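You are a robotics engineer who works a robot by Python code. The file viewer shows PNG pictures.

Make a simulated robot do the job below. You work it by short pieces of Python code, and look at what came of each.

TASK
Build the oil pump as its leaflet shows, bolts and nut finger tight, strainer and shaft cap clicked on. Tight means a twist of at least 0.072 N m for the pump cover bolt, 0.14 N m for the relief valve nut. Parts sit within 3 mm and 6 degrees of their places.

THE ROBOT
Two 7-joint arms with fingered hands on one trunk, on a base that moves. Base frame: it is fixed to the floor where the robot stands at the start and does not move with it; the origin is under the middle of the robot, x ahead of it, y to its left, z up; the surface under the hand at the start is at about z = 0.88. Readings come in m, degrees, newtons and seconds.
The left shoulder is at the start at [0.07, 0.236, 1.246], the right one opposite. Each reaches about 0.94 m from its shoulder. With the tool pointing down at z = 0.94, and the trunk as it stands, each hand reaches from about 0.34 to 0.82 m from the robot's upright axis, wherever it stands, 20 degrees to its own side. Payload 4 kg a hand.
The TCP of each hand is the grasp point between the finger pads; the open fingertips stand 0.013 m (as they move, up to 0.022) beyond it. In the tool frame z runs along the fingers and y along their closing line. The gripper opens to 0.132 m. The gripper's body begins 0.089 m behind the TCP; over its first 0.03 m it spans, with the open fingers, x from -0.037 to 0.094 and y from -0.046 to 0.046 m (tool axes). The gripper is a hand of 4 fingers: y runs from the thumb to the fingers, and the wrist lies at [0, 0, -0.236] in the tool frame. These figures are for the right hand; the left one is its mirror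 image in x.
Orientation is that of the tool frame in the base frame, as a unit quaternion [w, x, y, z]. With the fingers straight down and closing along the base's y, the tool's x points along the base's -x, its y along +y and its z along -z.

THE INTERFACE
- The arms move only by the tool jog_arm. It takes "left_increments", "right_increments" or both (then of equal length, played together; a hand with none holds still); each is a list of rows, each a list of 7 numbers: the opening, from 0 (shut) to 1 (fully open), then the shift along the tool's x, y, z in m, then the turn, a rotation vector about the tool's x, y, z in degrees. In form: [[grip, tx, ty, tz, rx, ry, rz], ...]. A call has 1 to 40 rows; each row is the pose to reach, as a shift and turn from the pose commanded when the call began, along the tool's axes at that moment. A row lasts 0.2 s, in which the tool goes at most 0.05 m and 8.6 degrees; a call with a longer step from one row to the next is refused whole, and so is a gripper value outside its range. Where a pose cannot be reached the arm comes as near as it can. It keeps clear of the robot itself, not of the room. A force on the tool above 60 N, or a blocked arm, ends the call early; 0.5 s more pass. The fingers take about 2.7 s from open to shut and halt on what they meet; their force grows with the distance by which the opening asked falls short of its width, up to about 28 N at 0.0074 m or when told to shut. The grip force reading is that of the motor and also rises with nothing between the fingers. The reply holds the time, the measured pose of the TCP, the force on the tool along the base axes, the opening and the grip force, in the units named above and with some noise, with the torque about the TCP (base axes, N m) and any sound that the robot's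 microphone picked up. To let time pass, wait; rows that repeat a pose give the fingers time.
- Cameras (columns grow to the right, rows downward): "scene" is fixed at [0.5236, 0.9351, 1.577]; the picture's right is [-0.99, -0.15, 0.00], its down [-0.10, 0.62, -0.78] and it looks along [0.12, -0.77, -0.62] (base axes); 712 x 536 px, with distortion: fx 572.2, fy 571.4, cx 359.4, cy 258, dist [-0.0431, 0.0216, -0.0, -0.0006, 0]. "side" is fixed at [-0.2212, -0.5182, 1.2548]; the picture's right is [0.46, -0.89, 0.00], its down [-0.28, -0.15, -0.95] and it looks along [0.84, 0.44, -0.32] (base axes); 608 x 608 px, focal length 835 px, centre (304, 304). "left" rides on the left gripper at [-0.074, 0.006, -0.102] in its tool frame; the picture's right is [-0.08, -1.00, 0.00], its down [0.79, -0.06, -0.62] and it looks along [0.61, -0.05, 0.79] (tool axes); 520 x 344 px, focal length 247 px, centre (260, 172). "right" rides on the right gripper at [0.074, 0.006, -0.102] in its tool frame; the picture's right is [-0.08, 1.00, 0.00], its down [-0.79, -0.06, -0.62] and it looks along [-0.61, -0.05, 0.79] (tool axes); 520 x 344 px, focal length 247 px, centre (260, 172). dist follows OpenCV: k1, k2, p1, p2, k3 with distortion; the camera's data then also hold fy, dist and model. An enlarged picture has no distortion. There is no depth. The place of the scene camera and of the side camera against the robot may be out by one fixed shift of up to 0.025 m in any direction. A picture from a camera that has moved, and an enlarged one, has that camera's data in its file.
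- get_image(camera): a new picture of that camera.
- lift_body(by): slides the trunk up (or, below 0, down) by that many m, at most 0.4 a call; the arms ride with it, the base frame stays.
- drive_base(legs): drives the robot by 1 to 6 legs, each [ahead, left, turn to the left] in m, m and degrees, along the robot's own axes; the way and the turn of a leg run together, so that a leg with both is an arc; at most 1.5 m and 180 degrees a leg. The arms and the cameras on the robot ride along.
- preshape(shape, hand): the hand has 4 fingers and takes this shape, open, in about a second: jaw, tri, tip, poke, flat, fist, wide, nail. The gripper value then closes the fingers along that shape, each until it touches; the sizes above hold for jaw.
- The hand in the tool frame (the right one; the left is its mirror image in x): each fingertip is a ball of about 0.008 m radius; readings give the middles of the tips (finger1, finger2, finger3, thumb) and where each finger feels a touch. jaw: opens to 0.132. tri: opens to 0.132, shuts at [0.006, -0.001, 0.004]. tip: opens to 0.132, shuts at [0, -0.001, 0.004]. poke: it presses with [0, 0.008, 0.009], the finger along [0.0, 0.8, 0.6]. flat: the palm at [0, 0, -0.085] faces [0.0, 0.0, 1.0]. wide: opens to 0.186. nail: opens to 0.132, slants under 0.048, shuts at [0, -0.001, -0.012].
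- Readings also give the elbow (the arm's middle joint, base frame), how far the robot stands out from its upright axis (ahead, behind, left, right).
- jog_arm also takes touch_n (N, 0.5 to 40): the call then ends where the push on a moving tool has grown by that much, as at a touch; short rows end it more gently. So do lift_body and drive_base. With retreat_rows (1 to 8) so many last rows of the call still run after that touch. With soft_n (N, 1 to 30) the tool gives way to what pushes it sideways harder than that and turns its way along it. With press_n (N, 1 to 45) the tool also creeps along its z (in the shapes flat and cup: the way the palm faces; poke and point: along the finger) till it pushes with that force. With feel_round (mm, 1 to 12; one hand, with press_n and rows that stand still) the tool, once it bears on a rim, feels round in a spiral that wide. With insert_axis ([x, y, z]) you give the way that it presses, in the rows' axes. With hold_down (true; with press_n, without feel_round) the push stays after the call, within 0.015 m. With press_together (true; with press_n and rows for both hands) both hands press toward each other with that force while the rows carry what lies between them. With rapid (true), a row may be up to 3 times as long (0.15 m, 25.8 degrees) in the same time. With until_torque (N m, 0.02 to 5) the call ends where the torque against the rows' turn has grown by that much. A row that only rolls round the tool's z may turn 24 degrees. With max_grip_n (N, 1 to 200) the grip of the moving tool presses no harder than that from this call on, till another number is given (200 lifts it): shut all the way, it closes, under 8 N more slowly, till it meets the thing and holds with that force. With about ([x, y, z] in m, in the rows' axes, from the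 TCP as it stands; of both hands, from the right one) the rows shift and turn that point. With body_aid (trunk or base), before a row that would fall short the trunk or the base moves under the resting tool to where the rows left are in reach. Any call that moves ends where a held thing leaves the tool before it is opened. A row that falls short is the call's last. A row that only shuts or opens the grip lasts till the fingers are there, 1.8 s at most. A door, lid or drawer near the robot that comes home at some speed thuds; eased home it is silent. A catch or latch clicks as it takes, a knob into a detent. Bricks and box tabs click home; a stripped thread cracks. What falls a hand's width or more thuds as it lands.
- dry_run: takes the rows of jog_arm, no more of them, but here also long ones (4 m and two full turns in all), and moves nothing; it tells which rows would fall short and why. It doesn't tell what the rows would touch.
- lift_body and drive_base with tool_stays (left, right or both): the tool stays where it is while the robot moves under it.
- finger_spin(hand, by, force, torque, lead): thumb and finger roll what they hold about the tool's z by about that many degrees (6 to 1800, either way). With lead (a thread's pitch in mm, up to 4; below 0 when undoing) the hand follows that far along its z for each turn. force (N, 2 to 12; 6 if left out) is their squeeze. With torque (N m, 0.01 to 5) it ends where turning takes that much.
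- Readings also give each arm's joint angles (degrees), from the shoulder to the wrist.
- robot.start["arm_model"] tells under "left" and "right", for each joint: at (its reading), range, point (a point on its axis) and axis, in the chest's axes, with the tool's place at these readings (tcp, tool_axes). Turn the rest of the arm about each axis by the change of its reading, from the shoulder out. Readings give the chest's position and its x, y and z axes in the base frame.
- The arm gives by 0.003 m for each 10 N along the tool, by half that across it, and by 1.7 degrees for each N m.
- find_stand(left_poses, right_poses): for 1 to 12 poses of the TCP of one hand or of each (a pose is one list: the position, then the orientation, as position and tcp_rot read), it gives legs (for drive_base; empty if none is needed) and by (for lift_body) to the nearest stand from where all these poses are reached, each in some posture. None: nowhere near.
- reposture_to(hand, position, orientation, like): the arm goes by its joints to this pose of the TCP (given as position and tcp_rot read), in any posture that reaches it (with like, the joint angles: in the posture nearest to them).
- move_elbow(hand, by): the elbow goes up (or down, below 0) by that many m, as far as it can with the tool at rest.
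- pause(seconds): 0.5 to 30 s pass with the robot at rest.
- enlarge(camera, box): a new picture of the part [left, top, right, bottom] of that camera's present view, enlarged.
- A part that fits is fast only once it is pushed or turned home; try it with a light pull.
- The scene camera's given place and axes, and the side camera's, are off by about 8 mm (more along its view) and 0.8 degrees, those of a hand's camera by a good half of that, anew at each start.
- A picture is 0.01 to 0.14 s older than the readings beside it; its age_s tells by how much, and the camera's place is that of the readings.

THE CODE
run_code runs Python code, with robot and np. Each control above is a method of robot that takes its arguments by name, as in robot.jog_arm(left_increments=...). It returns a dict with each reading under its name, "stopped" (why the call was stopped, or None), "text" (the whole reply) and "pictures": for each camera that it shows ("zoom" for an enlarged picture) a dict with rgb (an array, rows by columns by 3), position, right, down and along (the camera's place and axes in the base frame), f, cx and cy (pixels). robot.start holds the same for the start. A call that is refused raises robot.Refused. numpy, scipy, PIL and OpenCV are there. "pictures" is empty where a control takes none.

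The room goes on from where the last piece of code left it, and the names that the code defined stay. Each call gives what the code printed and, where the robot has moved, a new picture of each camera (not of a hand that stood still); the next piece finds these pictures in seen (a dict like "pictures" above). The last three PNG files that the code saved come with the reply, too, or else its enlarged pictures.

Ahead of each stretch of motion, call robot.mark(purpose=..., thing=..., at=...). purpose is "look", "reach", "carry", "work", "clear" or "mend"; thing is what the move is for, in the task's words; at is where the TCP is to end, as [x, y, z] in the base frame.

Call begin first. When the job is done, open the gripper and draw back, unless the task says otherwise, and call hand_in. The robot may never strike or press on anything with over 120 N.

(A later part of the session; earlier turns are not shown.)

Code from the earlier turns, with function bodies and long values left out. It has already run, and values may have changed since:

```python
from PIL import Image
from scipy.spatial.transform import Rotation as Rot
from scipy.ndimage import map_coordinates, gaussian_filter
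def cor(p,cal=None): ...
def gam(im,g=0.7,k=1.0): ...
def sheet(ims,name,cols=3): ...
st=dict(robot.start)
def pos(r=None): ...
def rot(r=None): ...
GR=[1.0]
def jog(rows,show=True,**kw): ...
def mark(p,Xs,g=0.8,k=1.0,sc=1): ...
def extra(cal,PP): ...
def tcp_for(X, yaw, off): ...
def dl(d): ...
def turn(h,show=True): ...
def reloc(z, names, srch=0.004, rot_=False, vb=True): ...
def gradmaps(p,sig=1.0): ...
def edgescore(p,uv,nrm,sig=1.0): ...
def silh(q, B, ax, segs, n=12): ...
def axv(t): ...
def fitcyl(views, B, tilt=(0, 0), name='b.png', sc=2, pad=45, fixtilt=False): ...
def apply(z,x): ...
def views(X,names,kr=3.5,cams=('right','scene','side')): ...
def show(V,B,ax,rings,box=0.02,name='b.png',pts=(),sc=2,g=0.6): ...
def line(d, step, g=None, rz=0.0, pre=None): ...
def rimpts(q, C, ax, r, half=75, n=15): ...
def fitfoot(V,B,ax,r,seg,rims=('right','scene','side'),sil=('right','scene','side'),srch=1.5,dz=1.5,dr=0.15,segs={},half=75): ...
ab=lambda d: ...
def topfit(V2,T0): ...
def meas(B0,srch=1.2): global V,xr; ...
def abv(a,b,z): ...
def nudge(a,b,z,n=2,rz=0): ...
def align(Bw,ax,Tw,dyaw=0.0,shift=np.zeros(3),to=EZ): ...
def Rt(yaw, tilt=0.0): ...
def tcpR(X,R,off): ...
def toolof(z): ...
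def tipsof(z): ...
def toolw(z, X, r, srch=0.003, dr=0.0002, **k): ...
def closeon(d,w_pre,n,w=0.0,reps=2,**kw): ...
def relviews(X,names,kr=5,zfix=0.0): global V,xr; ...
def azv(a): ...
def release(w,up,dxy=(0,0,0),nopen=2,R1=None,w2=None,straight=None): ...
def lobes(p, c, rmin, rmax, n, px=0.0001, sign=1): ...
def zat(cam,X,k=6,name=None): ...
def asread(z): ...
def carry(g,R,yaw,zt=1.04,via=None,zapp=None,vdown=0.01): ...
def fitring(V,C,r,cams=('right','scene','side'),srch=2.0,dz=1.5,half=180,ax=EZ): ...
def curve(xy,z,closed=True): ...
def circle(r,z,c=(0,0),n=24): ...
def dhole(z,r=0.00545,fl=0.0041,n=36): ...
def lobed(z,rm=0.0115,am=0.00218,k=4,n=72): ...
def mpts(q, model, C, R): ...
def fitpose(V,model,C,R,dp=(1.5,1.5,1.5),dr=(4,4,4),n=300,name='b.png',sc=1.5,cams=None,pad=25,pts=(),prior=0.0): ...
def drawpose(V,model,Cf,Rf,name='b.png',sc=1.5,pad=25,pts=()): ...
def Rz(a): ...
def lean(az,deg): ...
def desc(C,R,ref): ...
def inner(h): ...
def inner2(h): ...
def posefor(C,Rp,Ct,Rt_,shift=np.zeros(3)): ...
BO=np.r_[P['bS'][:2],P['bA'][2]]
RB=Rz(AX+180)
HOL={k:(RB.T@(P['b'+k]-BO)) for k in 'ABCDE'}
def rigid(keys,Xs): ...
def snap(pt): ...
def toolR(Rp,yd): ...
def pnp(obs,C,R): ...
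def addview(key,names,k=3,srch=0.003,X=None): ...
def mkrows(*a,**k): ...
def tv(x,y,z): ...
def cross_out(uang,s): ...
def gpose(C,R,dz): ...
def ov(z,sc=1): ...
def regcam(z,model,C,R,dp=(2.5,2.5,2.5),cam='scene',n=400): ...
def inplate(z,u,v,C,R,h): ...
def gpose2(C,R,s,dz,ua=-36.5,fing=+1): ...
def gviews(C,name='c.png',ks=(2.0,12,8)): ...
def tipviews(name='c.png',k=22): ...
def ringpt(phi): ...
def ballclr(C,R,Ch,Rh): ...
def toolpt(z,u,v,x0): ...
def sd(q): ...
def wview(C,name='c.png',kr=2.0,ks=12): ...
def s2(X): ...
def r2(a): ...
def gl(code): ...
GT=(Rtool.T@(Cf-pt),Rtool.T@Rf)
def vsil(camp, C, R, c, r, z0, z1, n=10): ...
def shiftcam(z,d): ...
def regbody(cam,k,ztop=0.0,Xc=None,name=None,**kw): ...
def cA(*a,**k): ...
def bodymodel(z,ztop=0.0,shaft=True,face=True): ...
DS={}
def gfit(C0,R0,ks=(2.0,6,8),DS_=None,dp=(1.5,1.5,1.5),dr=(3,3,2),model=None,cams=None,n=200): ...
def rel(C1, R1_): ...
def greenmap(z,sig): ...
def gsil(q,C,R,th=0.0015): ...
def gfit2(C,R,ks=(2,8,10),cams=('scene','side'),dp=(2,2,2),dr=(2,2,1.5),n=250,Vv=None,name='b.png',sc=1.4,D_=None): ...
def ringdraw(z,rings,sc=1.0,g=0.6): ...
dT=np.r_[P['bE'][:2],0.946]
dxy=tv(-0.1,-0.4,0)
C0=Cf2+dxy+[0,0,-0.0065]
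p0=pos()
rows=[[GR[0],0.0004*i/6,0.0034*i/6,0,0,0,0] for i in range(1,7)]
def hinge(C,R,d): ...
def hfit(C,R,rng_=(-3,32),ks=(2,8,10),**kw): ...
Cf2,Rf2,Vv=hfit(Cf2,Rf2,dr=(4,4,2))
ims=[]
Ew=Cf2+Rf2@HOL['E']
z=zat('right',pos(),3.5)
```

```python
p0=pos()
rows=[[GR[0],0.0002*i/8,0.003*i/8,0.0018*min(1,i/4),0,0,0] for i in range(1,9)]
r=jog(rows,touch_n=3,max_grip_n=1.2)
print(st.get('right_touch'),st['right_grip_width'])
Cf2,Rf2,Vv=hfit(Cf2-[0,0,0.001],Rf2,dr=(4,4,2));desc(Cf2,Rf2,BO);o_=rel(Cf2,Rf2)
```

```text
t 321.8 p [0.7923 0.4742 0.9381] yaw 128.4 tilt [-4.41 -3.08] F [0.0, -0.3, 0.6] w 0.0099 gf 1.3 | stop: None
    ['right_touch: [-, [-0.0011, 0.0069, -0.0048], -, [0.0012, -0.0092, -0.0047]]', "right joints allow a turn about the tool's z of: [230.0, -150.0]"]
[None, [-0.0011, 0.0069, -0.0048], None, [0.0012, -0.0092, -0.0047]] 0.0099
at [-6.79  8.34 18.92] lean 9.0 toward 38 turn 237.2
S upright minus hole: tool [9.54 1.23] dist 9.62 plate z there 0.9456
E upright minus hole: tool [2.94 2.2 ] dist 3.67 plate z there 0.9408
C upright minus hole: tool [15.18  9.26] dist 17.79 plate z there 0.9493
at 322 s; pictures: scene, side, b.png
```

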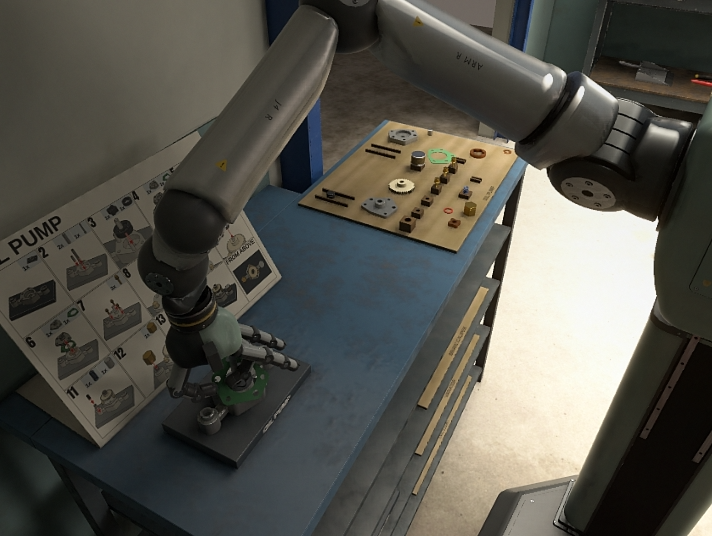

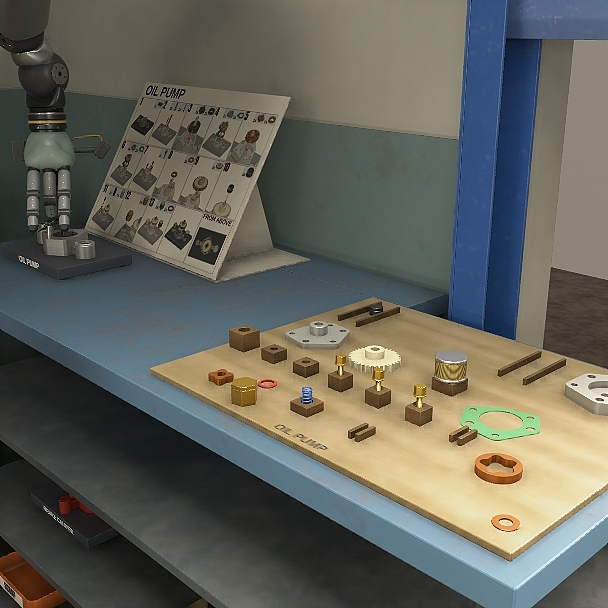

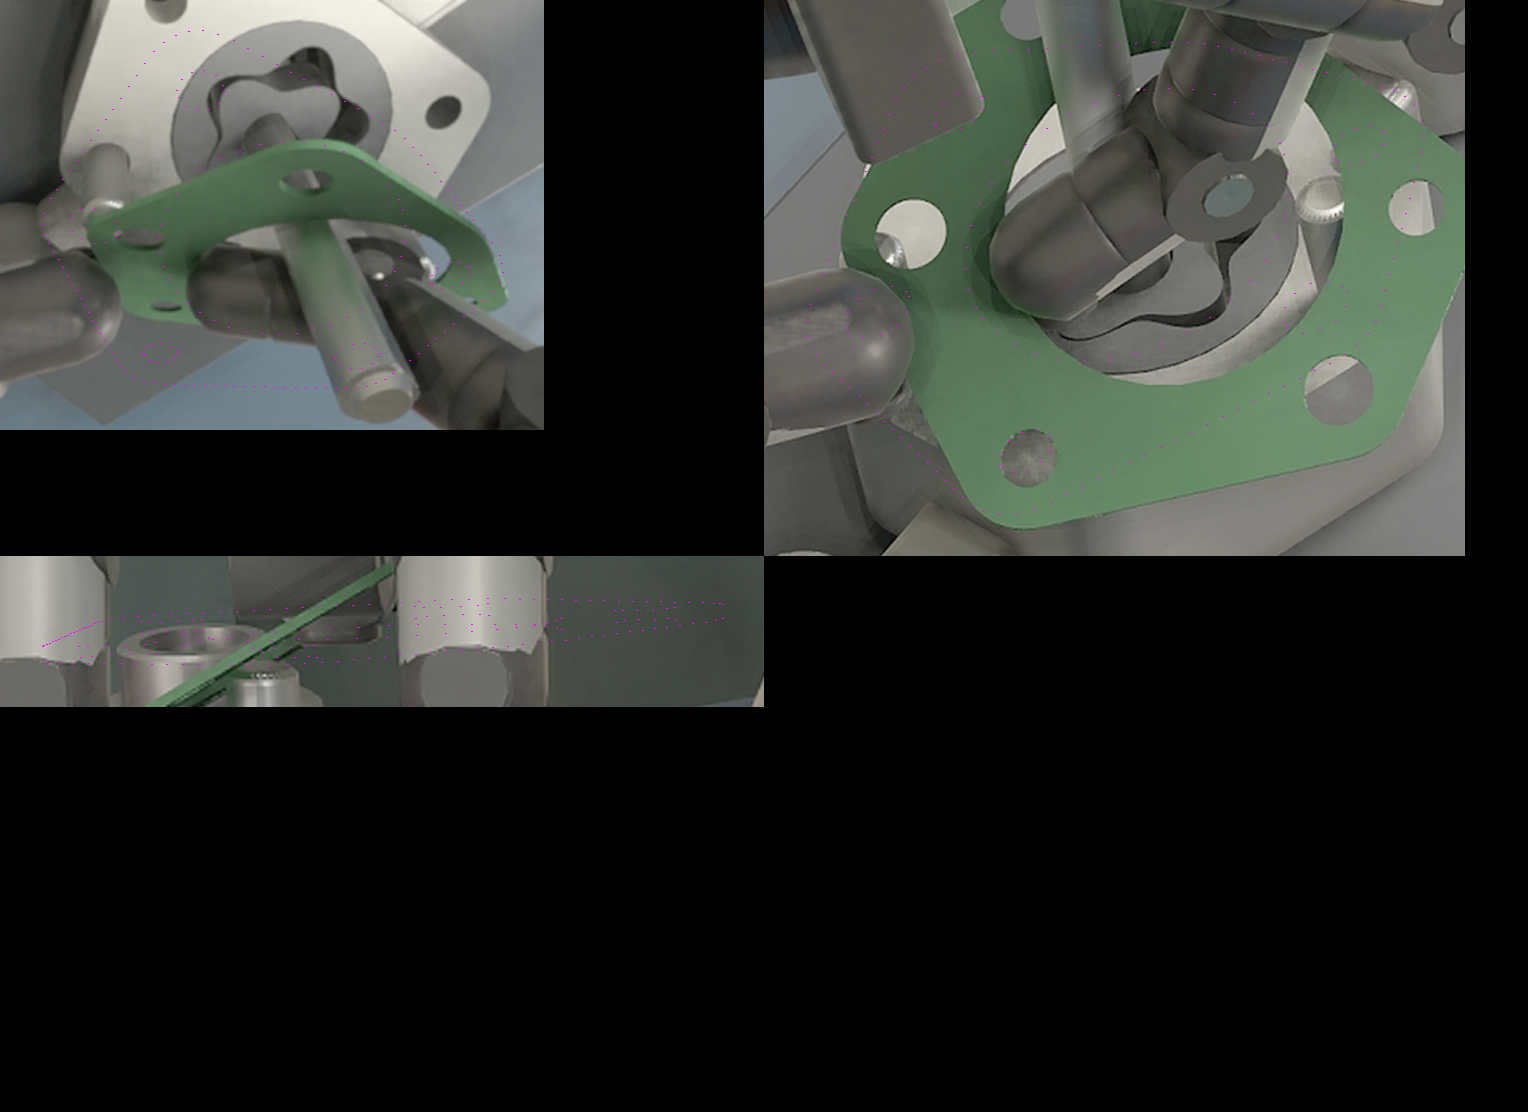

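```python
def rollfit(rolls=np.arange(-45,46,2),yaws=(-4,0,4),pit=(-4,0,4),**kw):
    piv=pos()+tv(1.5,-2,-4.3);C_=pos()+rot()@GT[0]+tv(1.8,-0.4,0.8);R_=rot()@GT[1]
    Vv={c:shiftcam(zat(c,C_,k),DS[c]) for c,k in zip(('right','scene','side'),(2,7,9))}
    def ps(a,b,c_):
        Rc=rot()@Rot.from_euler('yzx',[a,b,c_],degrees=True).as_matrix()@rot().T;return piv+Rc@(C_-piv),Rc@R_
    def f(x):
        t=0
        for c in('scene','side'):
            q=cor(Vv[c]);gx,gy=greenmap(Vv[c],4.0);uv,nn=gsil(q,*ps(*x));co=[uv[:,1]-0.5,uv[:,0]-0.5];t+=(map_coordinates(gx,co,order=1)*nn[:,0]+map_coordinates(gy,co,order=1)*nn[:,1]).mean()
        return t
    x=min(((a,b,c_) for a in rolls for b in yaws for c_ in pit),key=f);print('coarse',x)
    return gfit2(*ps(*x),Vv=Vv,dr=(3,3,3),**kw)
Cf2,Rf2,Vv=rollfit();desc(Cf2,Rf2,BO);o_=rel(Cf2,Rf2)
print('in tool',(rot().T@(Cf2-pos())*1e3).round(2), Rot.from_matrix(rot().T@Rf2@GT[1].T).as_euler('yzx',degrees=True).round(1))
for k in HOL: print(k,(Cf2+Rf2@HOL[k]).round(4))
```

```text
coarse (np.int64(45), -4, 0)
at [-12.61   5.62  19.77] lean 47.0 toward 122 turn 227.6
S upright minus hole: tool [13.39 -3.02] dist 19.80 plate z there 0.9603
E upright minus hole: tool [ 4.12 -3.77] dist 7.07 plate z there 0.9561
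C upright minus hole: tool [12.56  8.42] dist 20.36 plate z there 0.9407
in tool [ 2.29 22.91 -5.79] [47.4 -2.4 -3. ]
A [0.7947 0.4453 0.9686]
B [0.747  0.4466 0.9401]
C [0.7531 0.4655 0.9264]
D [0.7869 0.4837 0.9293]
E [0.8041 0.4693 0.9522]
at 322 s; pictures: b.png
```

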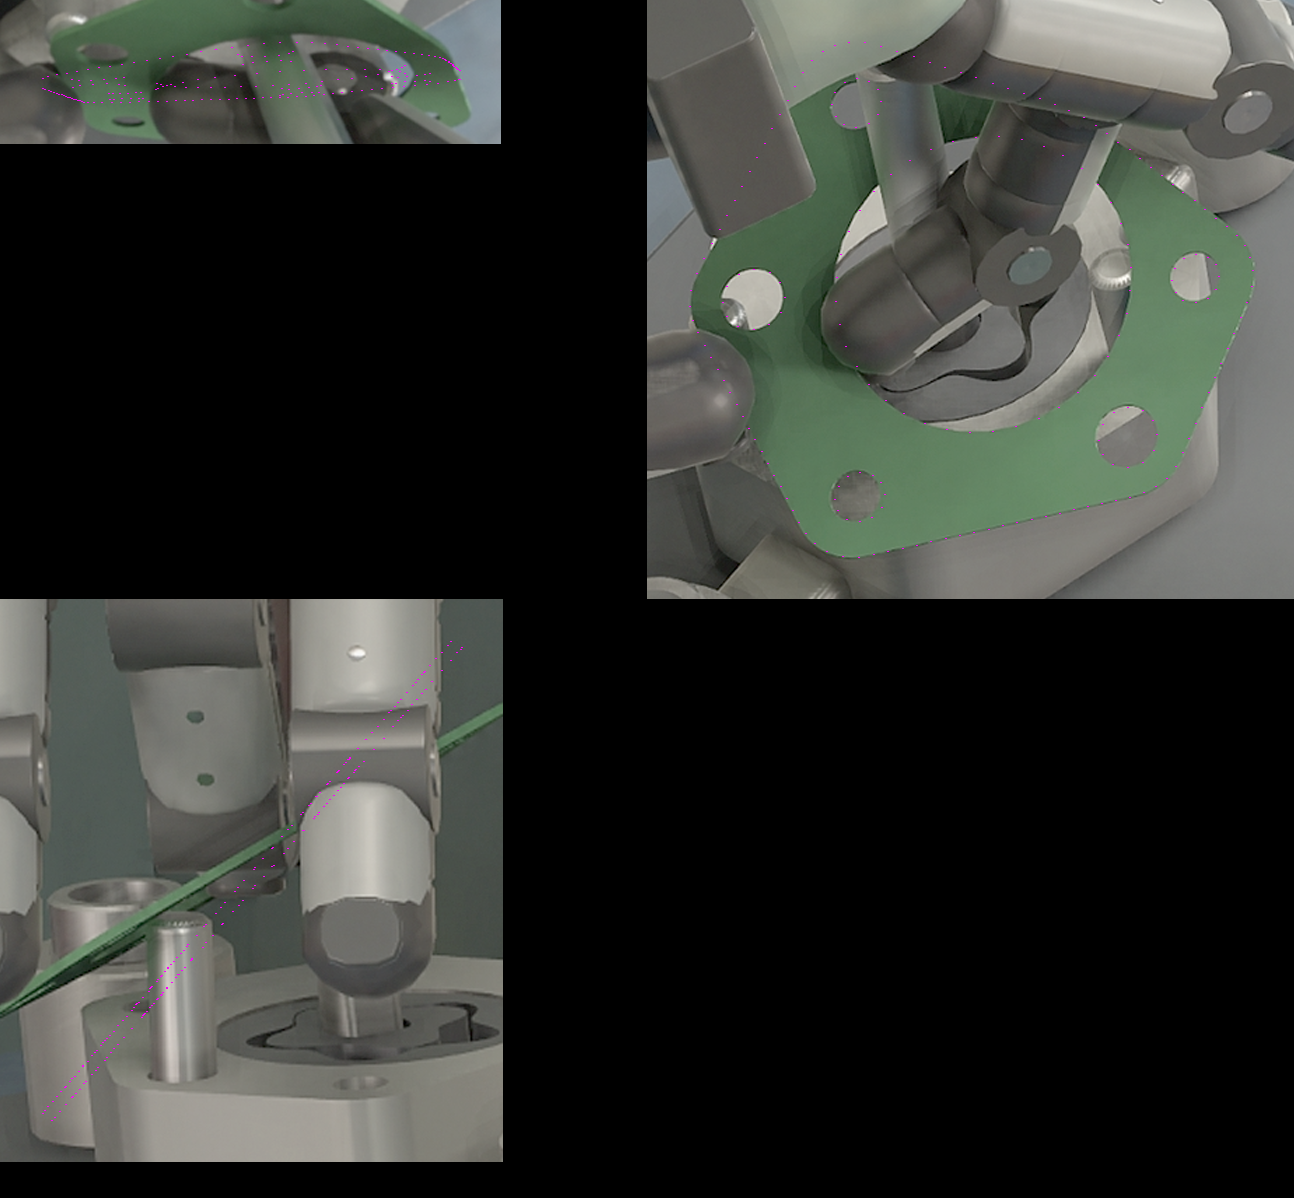

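```python
Cf2,Rf2,Vv=rollfit(rolls=np.arange(20,33,1),yaws=(-6,-3,0,3,6),pit=(-6,-3,0,3,6));desc(Cf2,Rf2,BO);o_=rel(Cf2,Rf2)
print('in tool',(rot().T@(Cf2-pos())*1e3).round(2), Rot.from_matrix(rot().T@Rf2@GT[1].T).as_euler('yzx',degrees=True).round(1))
for k in HOL: print(k,(Cf2+Rf2@HOL[k]).round(4))
zd=zat('side',pos()+tv(0,15,-5),22);zs=zat('scene',pos()+tv(0,0,-5),22)
sheet([gam(zd['rgb'],0.6),gam(zs['rgb'],0.6),mark(zat('right',pos(),3.5),[],0.6,sc=1.36)],'c.png',2)
```

```text
coarse (np.int64(25), 0, -3)
at [-13.8    7.2   22.56] lean 29.9 toward 112 turn 225.2
S upright minus hole: tool [15.3  -2.91] dist 17.64 plate z there 0.9571
E upright minus hole: tool [ 2.73 -4.02] dist 5.02 plate z there 0.9518
C upright minus hole: tool [20.31 10.11] dist 25.63 plate z there 0.9493
in tool [ 0.41 22.51 -8.63] [29.3 -1.1 -3.9]
A [0.7969 0.4415 0.9635]
B [0.7448 0.4514 0.947 ]
C [0.7497 0.4728 0.9366]
D [0.7849 0.4882 0.936 ]
E [0.805  0.4682 0.951 ]
at 322 s; pictures: b.png, c.png
```

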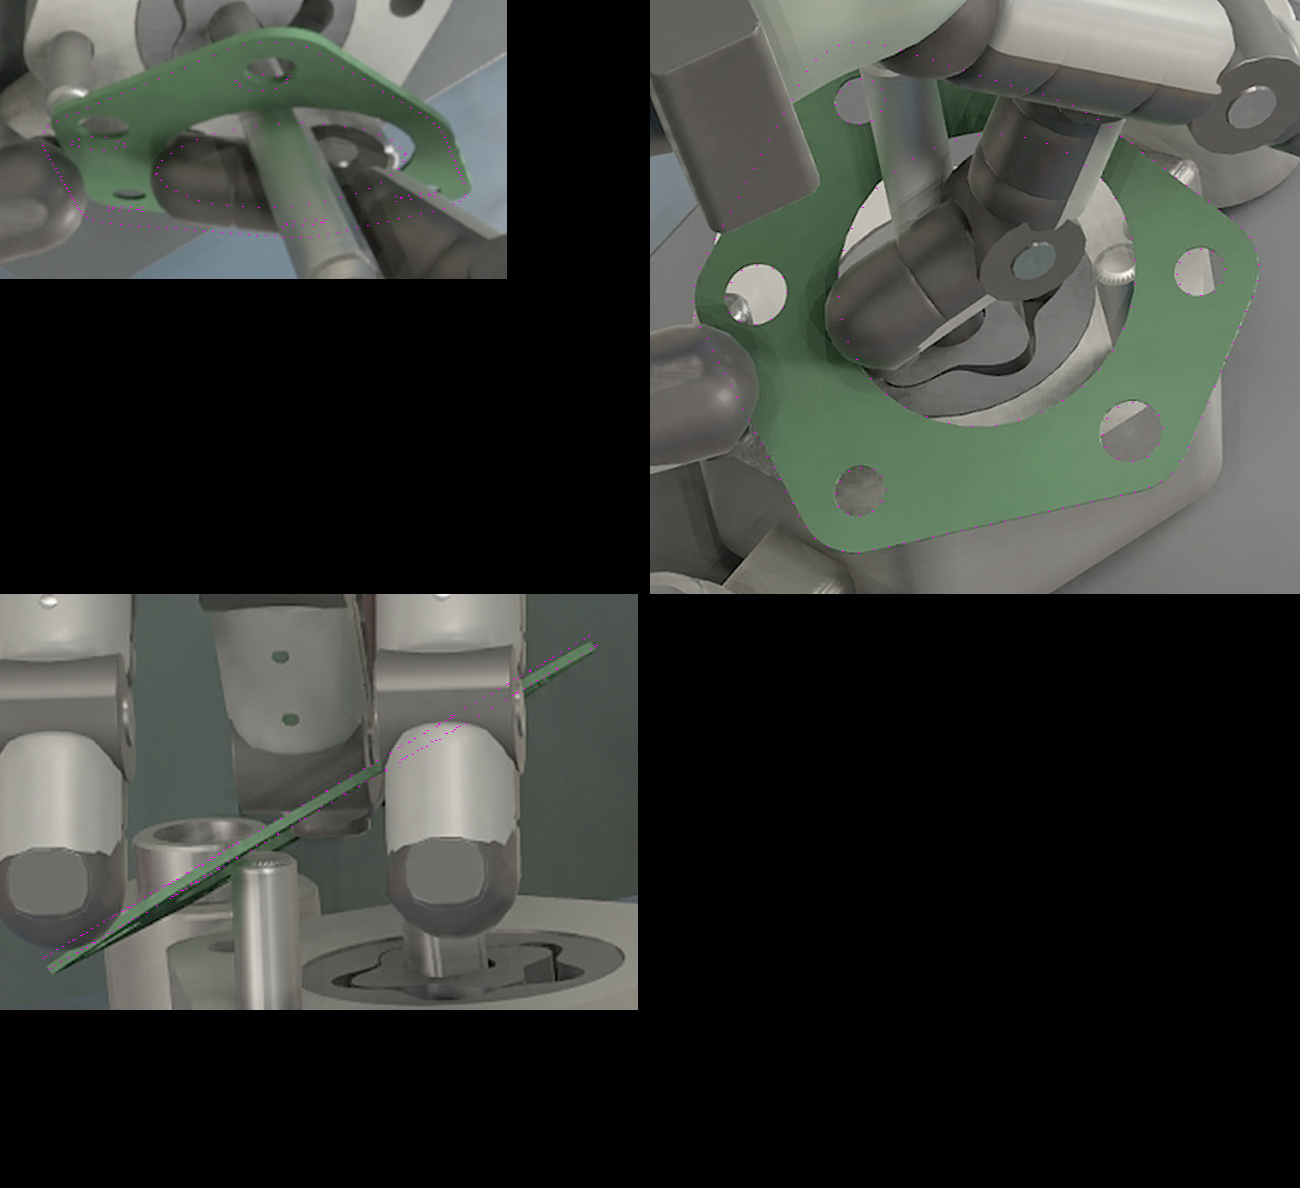

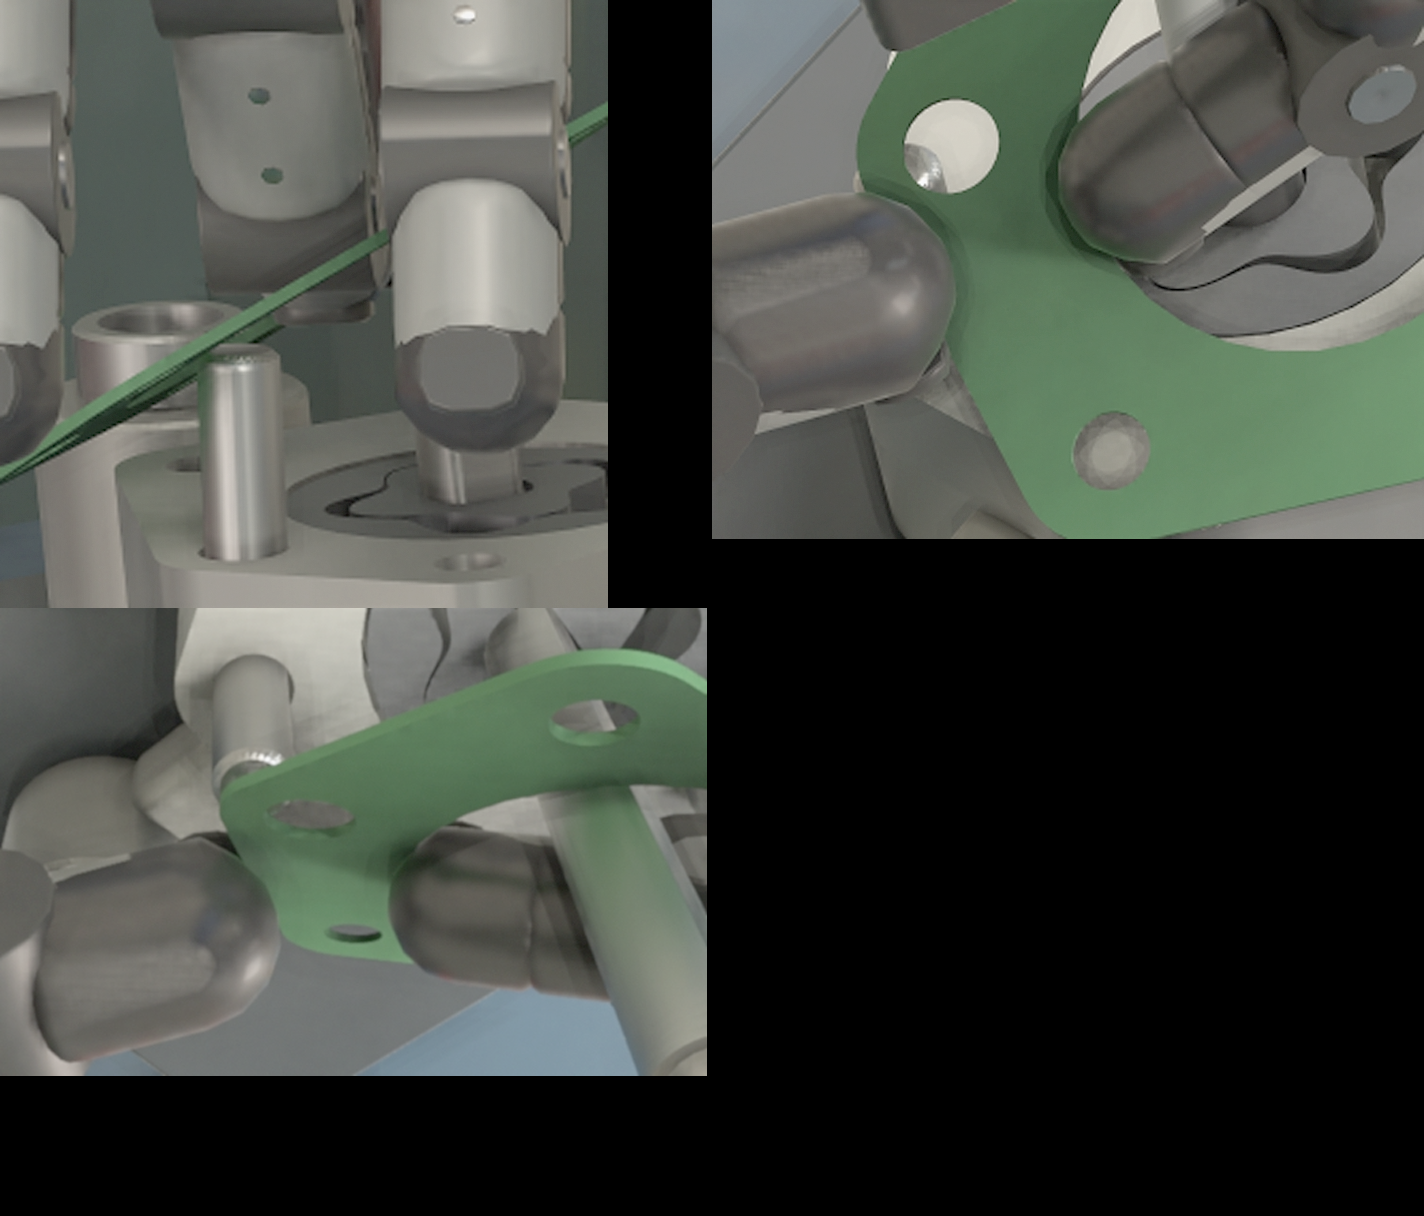

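```python
p0=pos()
d=tv(-1.6,-3,0);d[2]=0
robot.mark(purpose='mend',thing='gasket',at=[float(v) for v in p0+d+[0,0,0.008]])
rows=[[GR[0]]+dl(d*i/8+[0,0,0.008*i/8])+[0,0,0] for i in range(1,9)]
r=jog(rows,touch_n=3,max_grip_n=1.6)
print(st.get('right_touch'),st['right_grip_width'])
Cf2,Rf2,Vv=rollfit(rolls=np.arange(-30,33,2),yaws=(-6,0,6),pit=(-6,0,6));desc(Cf2,Rf2,BO);o_=rel(Cf2,Rf2)
print('in tool',(rot().T@(Cf2-pos())*1e3).round(2), Rot.from_matrix(rot().T@Rf2@GT[1].T).as_euler('yzx',degrees=True).round(1))
```

```text
t 324.0 p [0.7947 0.478  0.9439] yaw 128.4 tilt [-4.37 -2.98] F [-0.5, -0.3, 0.0] w 0.0098 gf 1.4 | stop: None
    ['right_touch: [-, [-0.0026, 0.0074, -0.0029], -, [0.0005, -0.0093, -0.0029]]', "right joints allow a turn about the tool's z of: [230.0, -150.0]"]
[None, [-0.0026, 0.0074, -0.0029], None, [0.0005, -0.0093, -0.0029]] 0.0098
coarse (np.int64(14), 0, 0)
at [-13.6    9.24  25.91] lean 14.4 toward 102 turn 221.2
S upright minus hole: tool [16.34 -1.54] dist 16.85 plate z there 0.9560
E upright minus hole: tool [ 1.23 -3.41] dist 3.63 plate z there 0.9524
C upright minus hole: tool [24.52 14.05] dist 28.90 plate z there 0.9538
in tool [ 0.97 24.68 -6.01] [13.7  1.2 -0.4]
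at 324 s; pictures: scene, right, side, b.png
```

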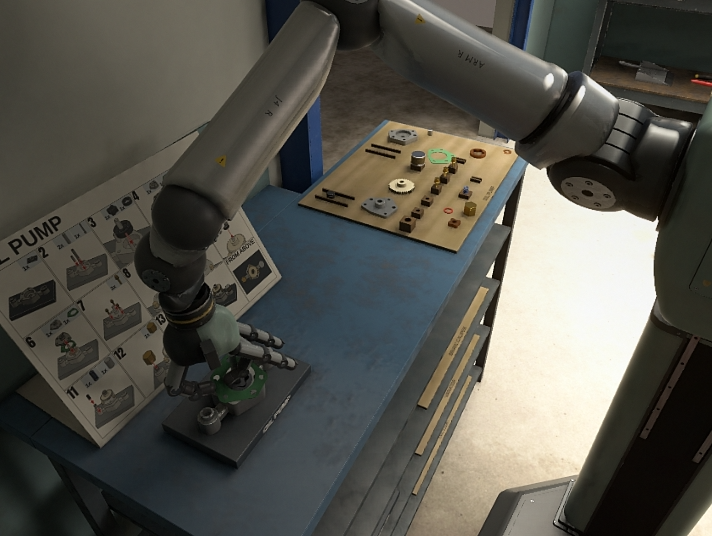

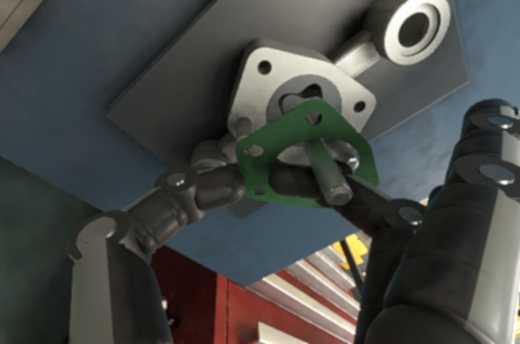

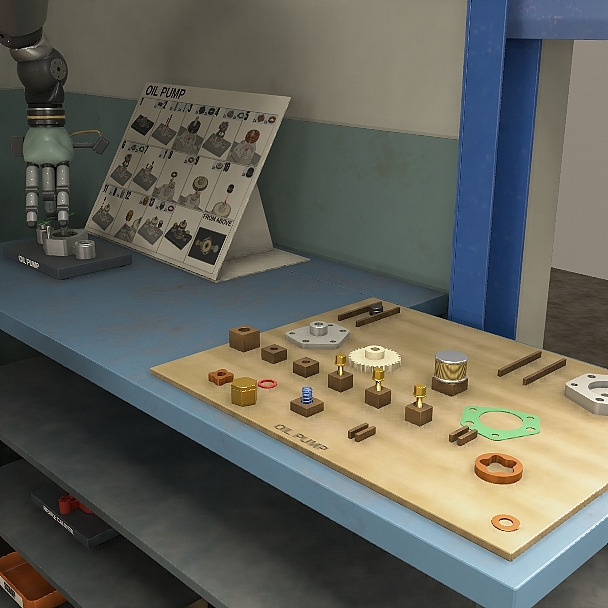

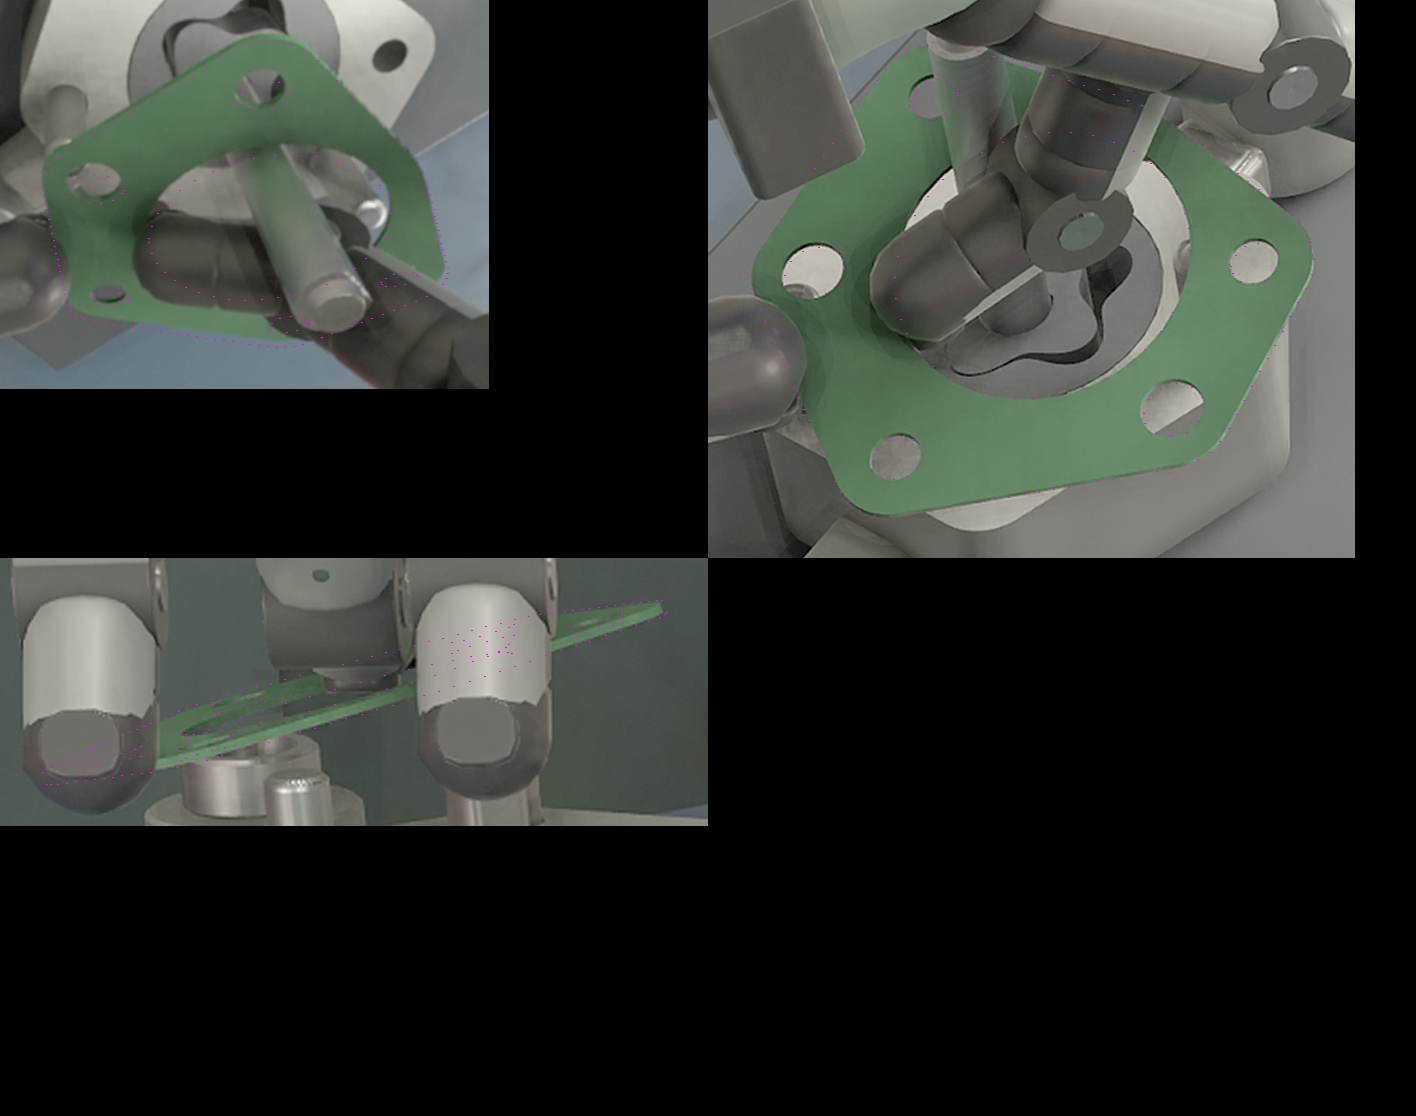

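```python
p0=pos()
d=tv(-0.3,-2.6,0);d[2]=0
robot.mark(purpose='mend',thing='gasket',at=[float(v) for v in p0+d+[0,0,0.006]])
rows=[[GR[0]]+dl(d*i/6+[0,0,0.006*i/6])+[0,0,0] for i in range(1,7)]
r=jog(rows,touch_n=3)
print(st.get('right_touch'),st['right_grip_width'])
Cf2,Rf2,Vv=rollfit(rolls=np.arange(-20,21,2),yaws=(-6,0,6),pit=(-6,0,6));desc(Cf2,Rf2,BO);o_=rel(Cf2,Rf2)
print('in tool',(rot().T@(Cf2-pos())*1e3).round(2), Rot.from_matrix(rot().T@Rf2@GT[1].T).as_euler('yzx',degrees=True).round(1))
```

```text
t 325.5 p [0.7969 0.4813 0.9518] yaw 128.4 tilt [-4.37 -2.98] F [-0.2, -0.4, -0.5] w 0.0098 gf 1.7 | stop: None
    ['right_touch: [-, [-0.0041, 0.0072, -0.0038], -, [0.0008, -0.0086, -0.0033]]', "right joints allow a turn about the tool's z of: [230.0, -150.0]"]
[None, [-0.0041, 0.0072, -0.0038], None, [0.0008, -0.0086, -0.0033]] 0.0098
coarse (np.int64(14), 0, 0)
at [-11.91  12.37  32.14] lean 13.9 toward 102 turn 221.1
S upright minus hole: tool [16.63  2.01] dist 17.18 plate z there 0.9625
E upright minus hole: tool [1.48 0.14] dist 1.53 plate z there 0.9590
C upright minus hole: tool [24.87 17.66] dist 31.08 plate z there 0.9605
in tool [ 1.91 24.75 -4.33] [13.2  1.2 -0.3]
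at 326 s; pictures: scene, right, side, b.png
```

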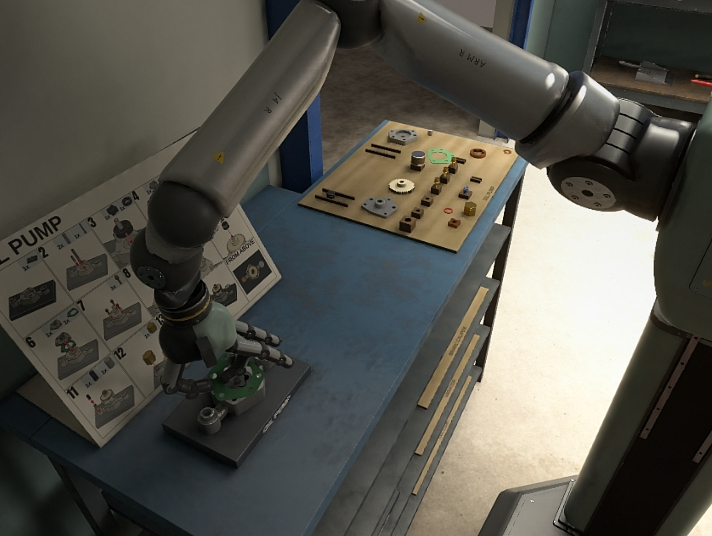

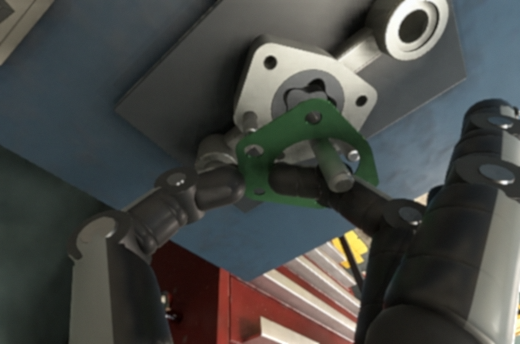

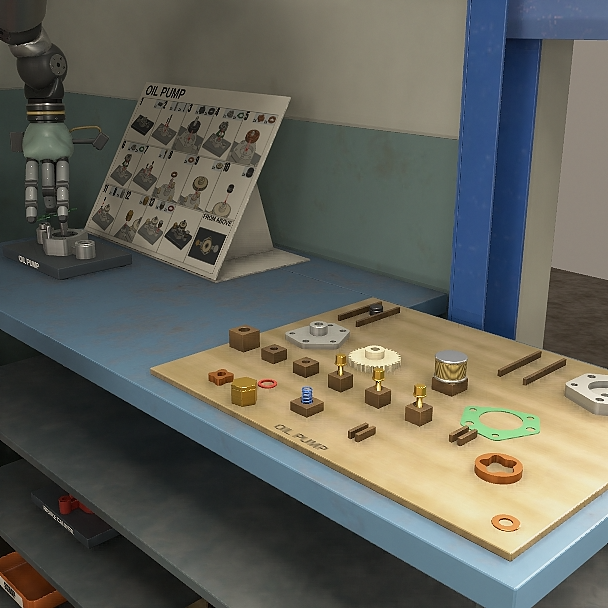

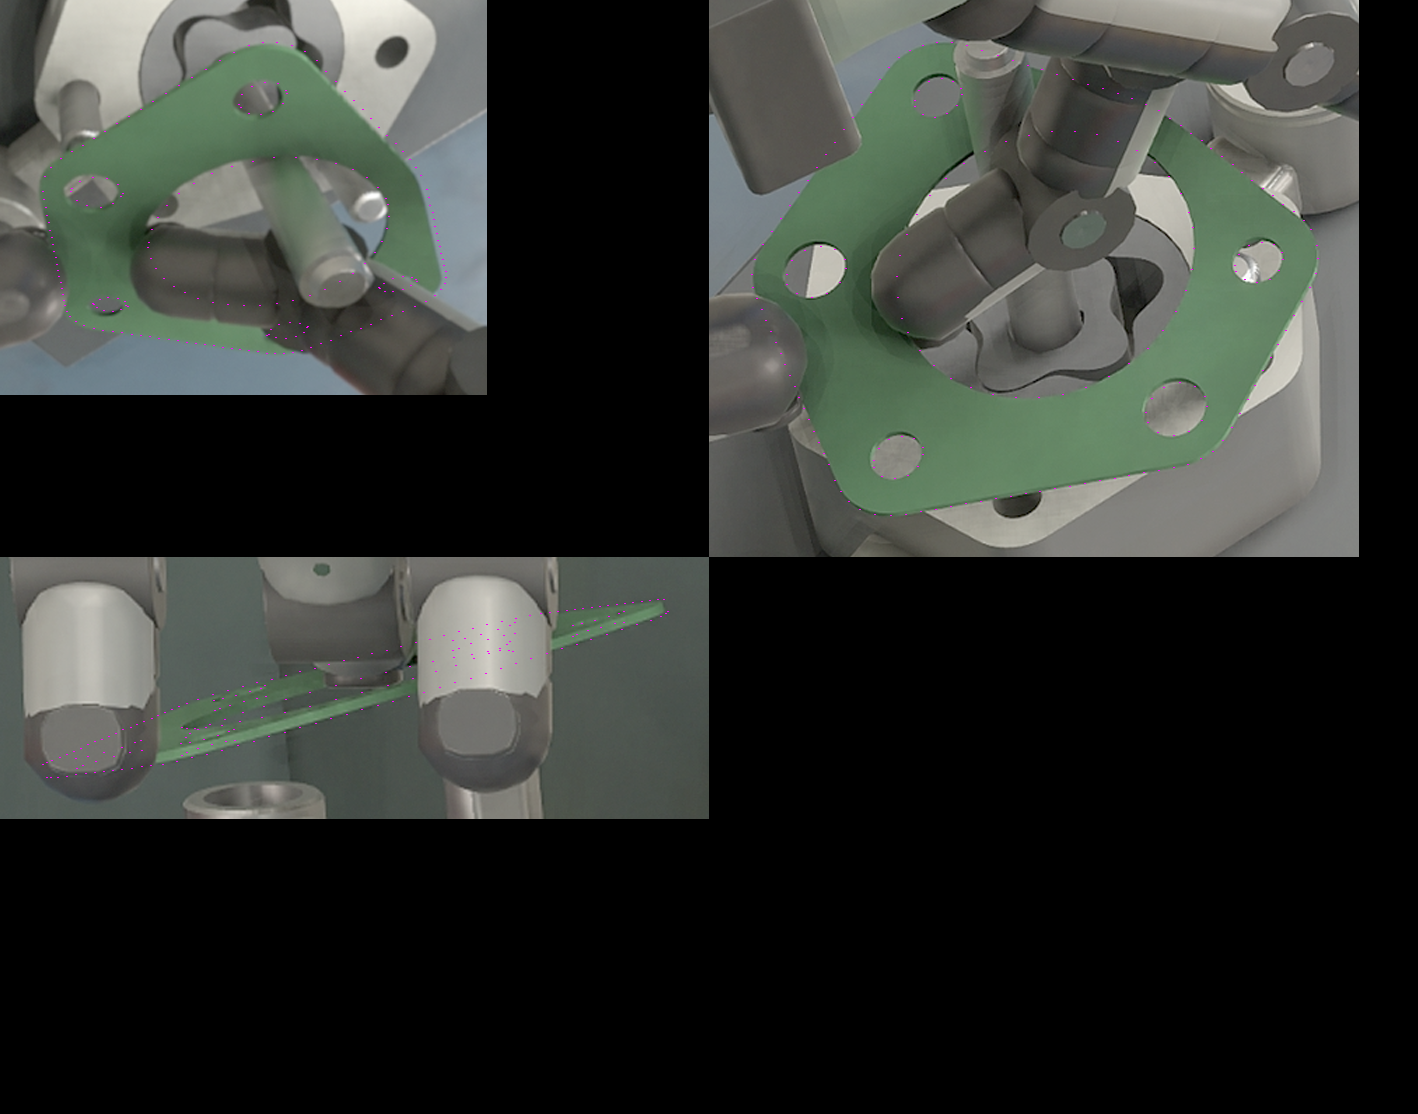

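```python
p0=pos()
d=tv(-1.3,0.8,0);d[2]=0
robot.mark(purpose='mend',thing='gasket',at=[float(v) for v in p0+d+[0,0,0.006]])
rows=[[GR[0]]+dl(d*min(1,i/3)+[0,0,0.006*i/7])+[0,0,0] for i in range(1,8)]
r=jog(rows,touch_n=2.5)
print(st.get('right_touch'),st['right_grip_width'])
Cf2,Rf2,Vv=rollfit(rolls=np.arange(-20,21,2),yaws=(-6,0,6),pit=(-6,0,6));desc(Cf2,Rf2,BO);o_=rel(Cf2,Rf2)
print('in tool',(rot().T@(Cf2-pos())*1e3).round(2), Rot.from_matrix(rot().T@Rf2@GT[1].T).as_euler('yzx',degrees=True).round(1))
```

```text
t 327.7 p [0.7951 0.4817 0.9564] yaw 128.4 tilt [-4.37 -2.98] F [0.7, 0.5, 0.2] w 0.0098 gf 1.2 | stop: None
    ['right_touch: [-, [-0.0036, 0.0079, -0.0028], -, [-0.001, -0.0102, -0.0031]]', "right joints allow a turn about the tool's z of: [230.0, -150.0]"]
[None, [-0.0036, 0.0079, -0.0028], None, [-0.001, -0.0102, -0.0031]] 0.0098
coarse (np.int64(10), -6, 6)
at [-12.15   9.62  35.36] lean 14.0 toward 103 turn 221.3
S upright minus hole: tool [15.33 -0.45] dist 15.74 plate z there 0.9652
E upright minus hole: tool [ 0.28 -2.28] dist 2.29 plate z there 0.9618
C upright minus hole: tool [23.53 15.1 ] dist 28.52 plate z there 0.9630
in tool [ 4.64 25.89 -2.85] [13.4  1.1 -0.2]
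at 328 s; pictures: scene, right, side, b.png
```

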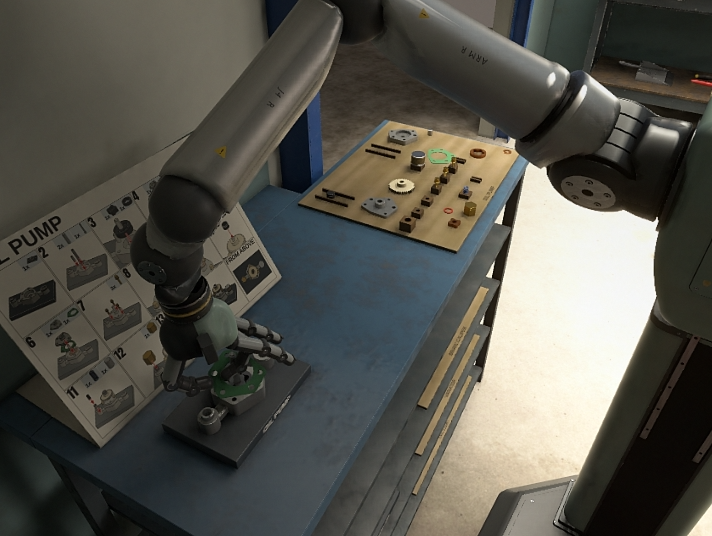

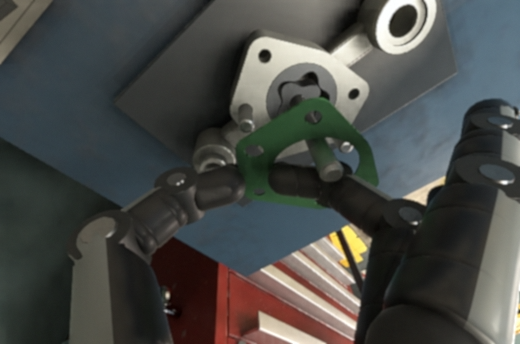

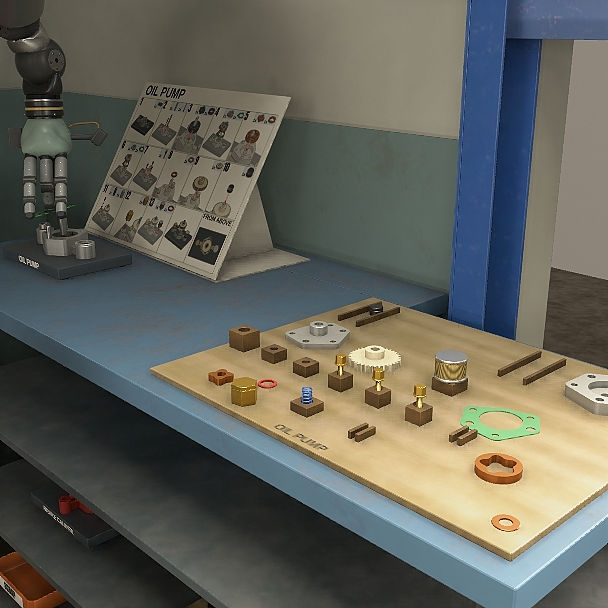

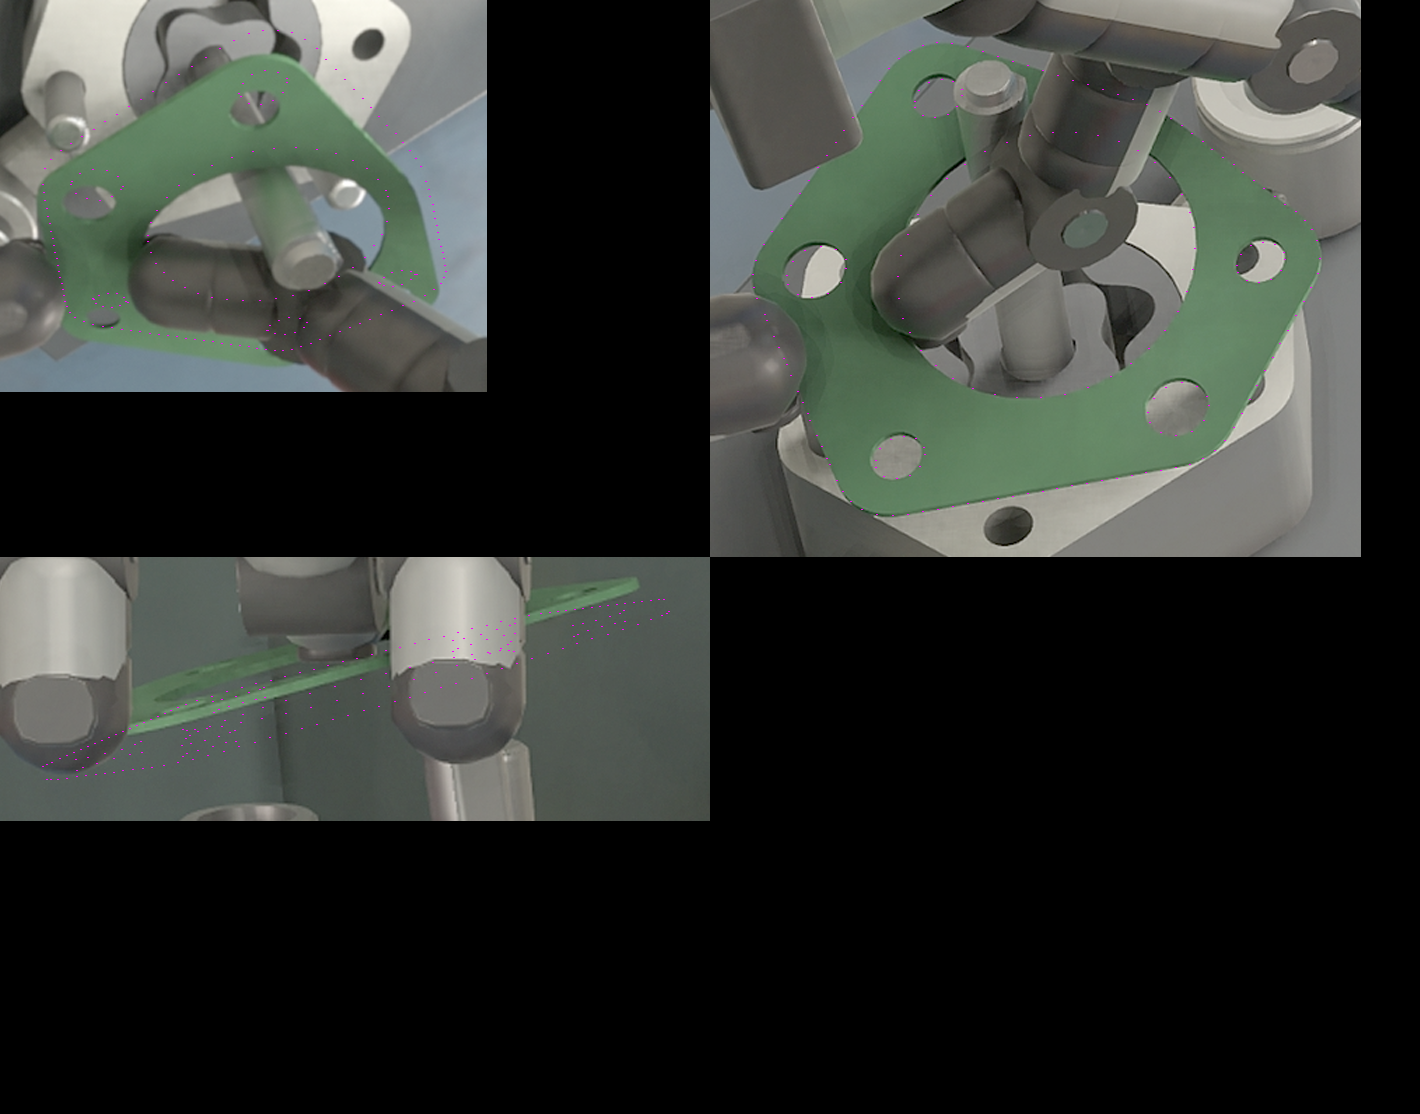

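```python
def gfit3(C,R,ks=(2,8,10),**kw):
    # scene view first, then a search along its ray by the side view, then both
    Vv={c:shiftcam(zat(c,C,k),DS[c]) for c,k in zip(('right','scene','side'),ks)}
    C1,R1_,_=gfit2(C,R,Vv=Vv,cams=('scene',),dr=(0.5,0.5,1.5),dp=(2.5,2.5,0.3),name=None,n=150)
    al=C1-cor(Vv['scene'])['position'];al/=np.linalg.norm(al);q=cor(Vv['side']);gx,gy=greenmap(Vv['side'],2.0)
    def f(s):
        uv,nn=gsil(q,C1+al*s*1e-3,R);co=[uv[:,1]-0.5,uv[:,0]-0.5];return (map_coordinates(gx,co,order=1)*nn[:,0]+map_coordinates(gy,co,order=1)*nn[:,1]).mean()
    s=min(np.arange(-8,8,0.2),key=f)
    return gfit2(C1+al*s*1e-3,R,Vv=Vv,dp=(0.7,0.7,0.7),dr=kw.pop('dr',(1.5,1.5,1)),**kw)
Cf2,Rf2,Vv=gfit3(Cf2,Rf2);desc(Cf2,Rf2,BO);o_=rel(Cf2,Rf2)
print('in tool',(rot().T@(Cf2-pos())*1e3).round(2), Rot.from_matrix(rot().T@Rf2@GT[1].T).as_euler('yzx',degrees=True).round(1))
```

```text
at [-14.33  11.75  38.85] lean 13.3 toward 101 turn 221.2
S upright minus hole: tool [18.32  0.17] dist 18.75 plate z there 0.9692
E upright minus hole: tool [ 3.2  -1.67] dist 3.67 plate z there 0.9658
C upright minus hole: tool [26.6  15.79] dist 31.52 plate z there 0.9673
in tool [ 1.63 25.63 -6.37] [12.6  1.1 -0.1]
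at 328 s; pictures: b.png
```

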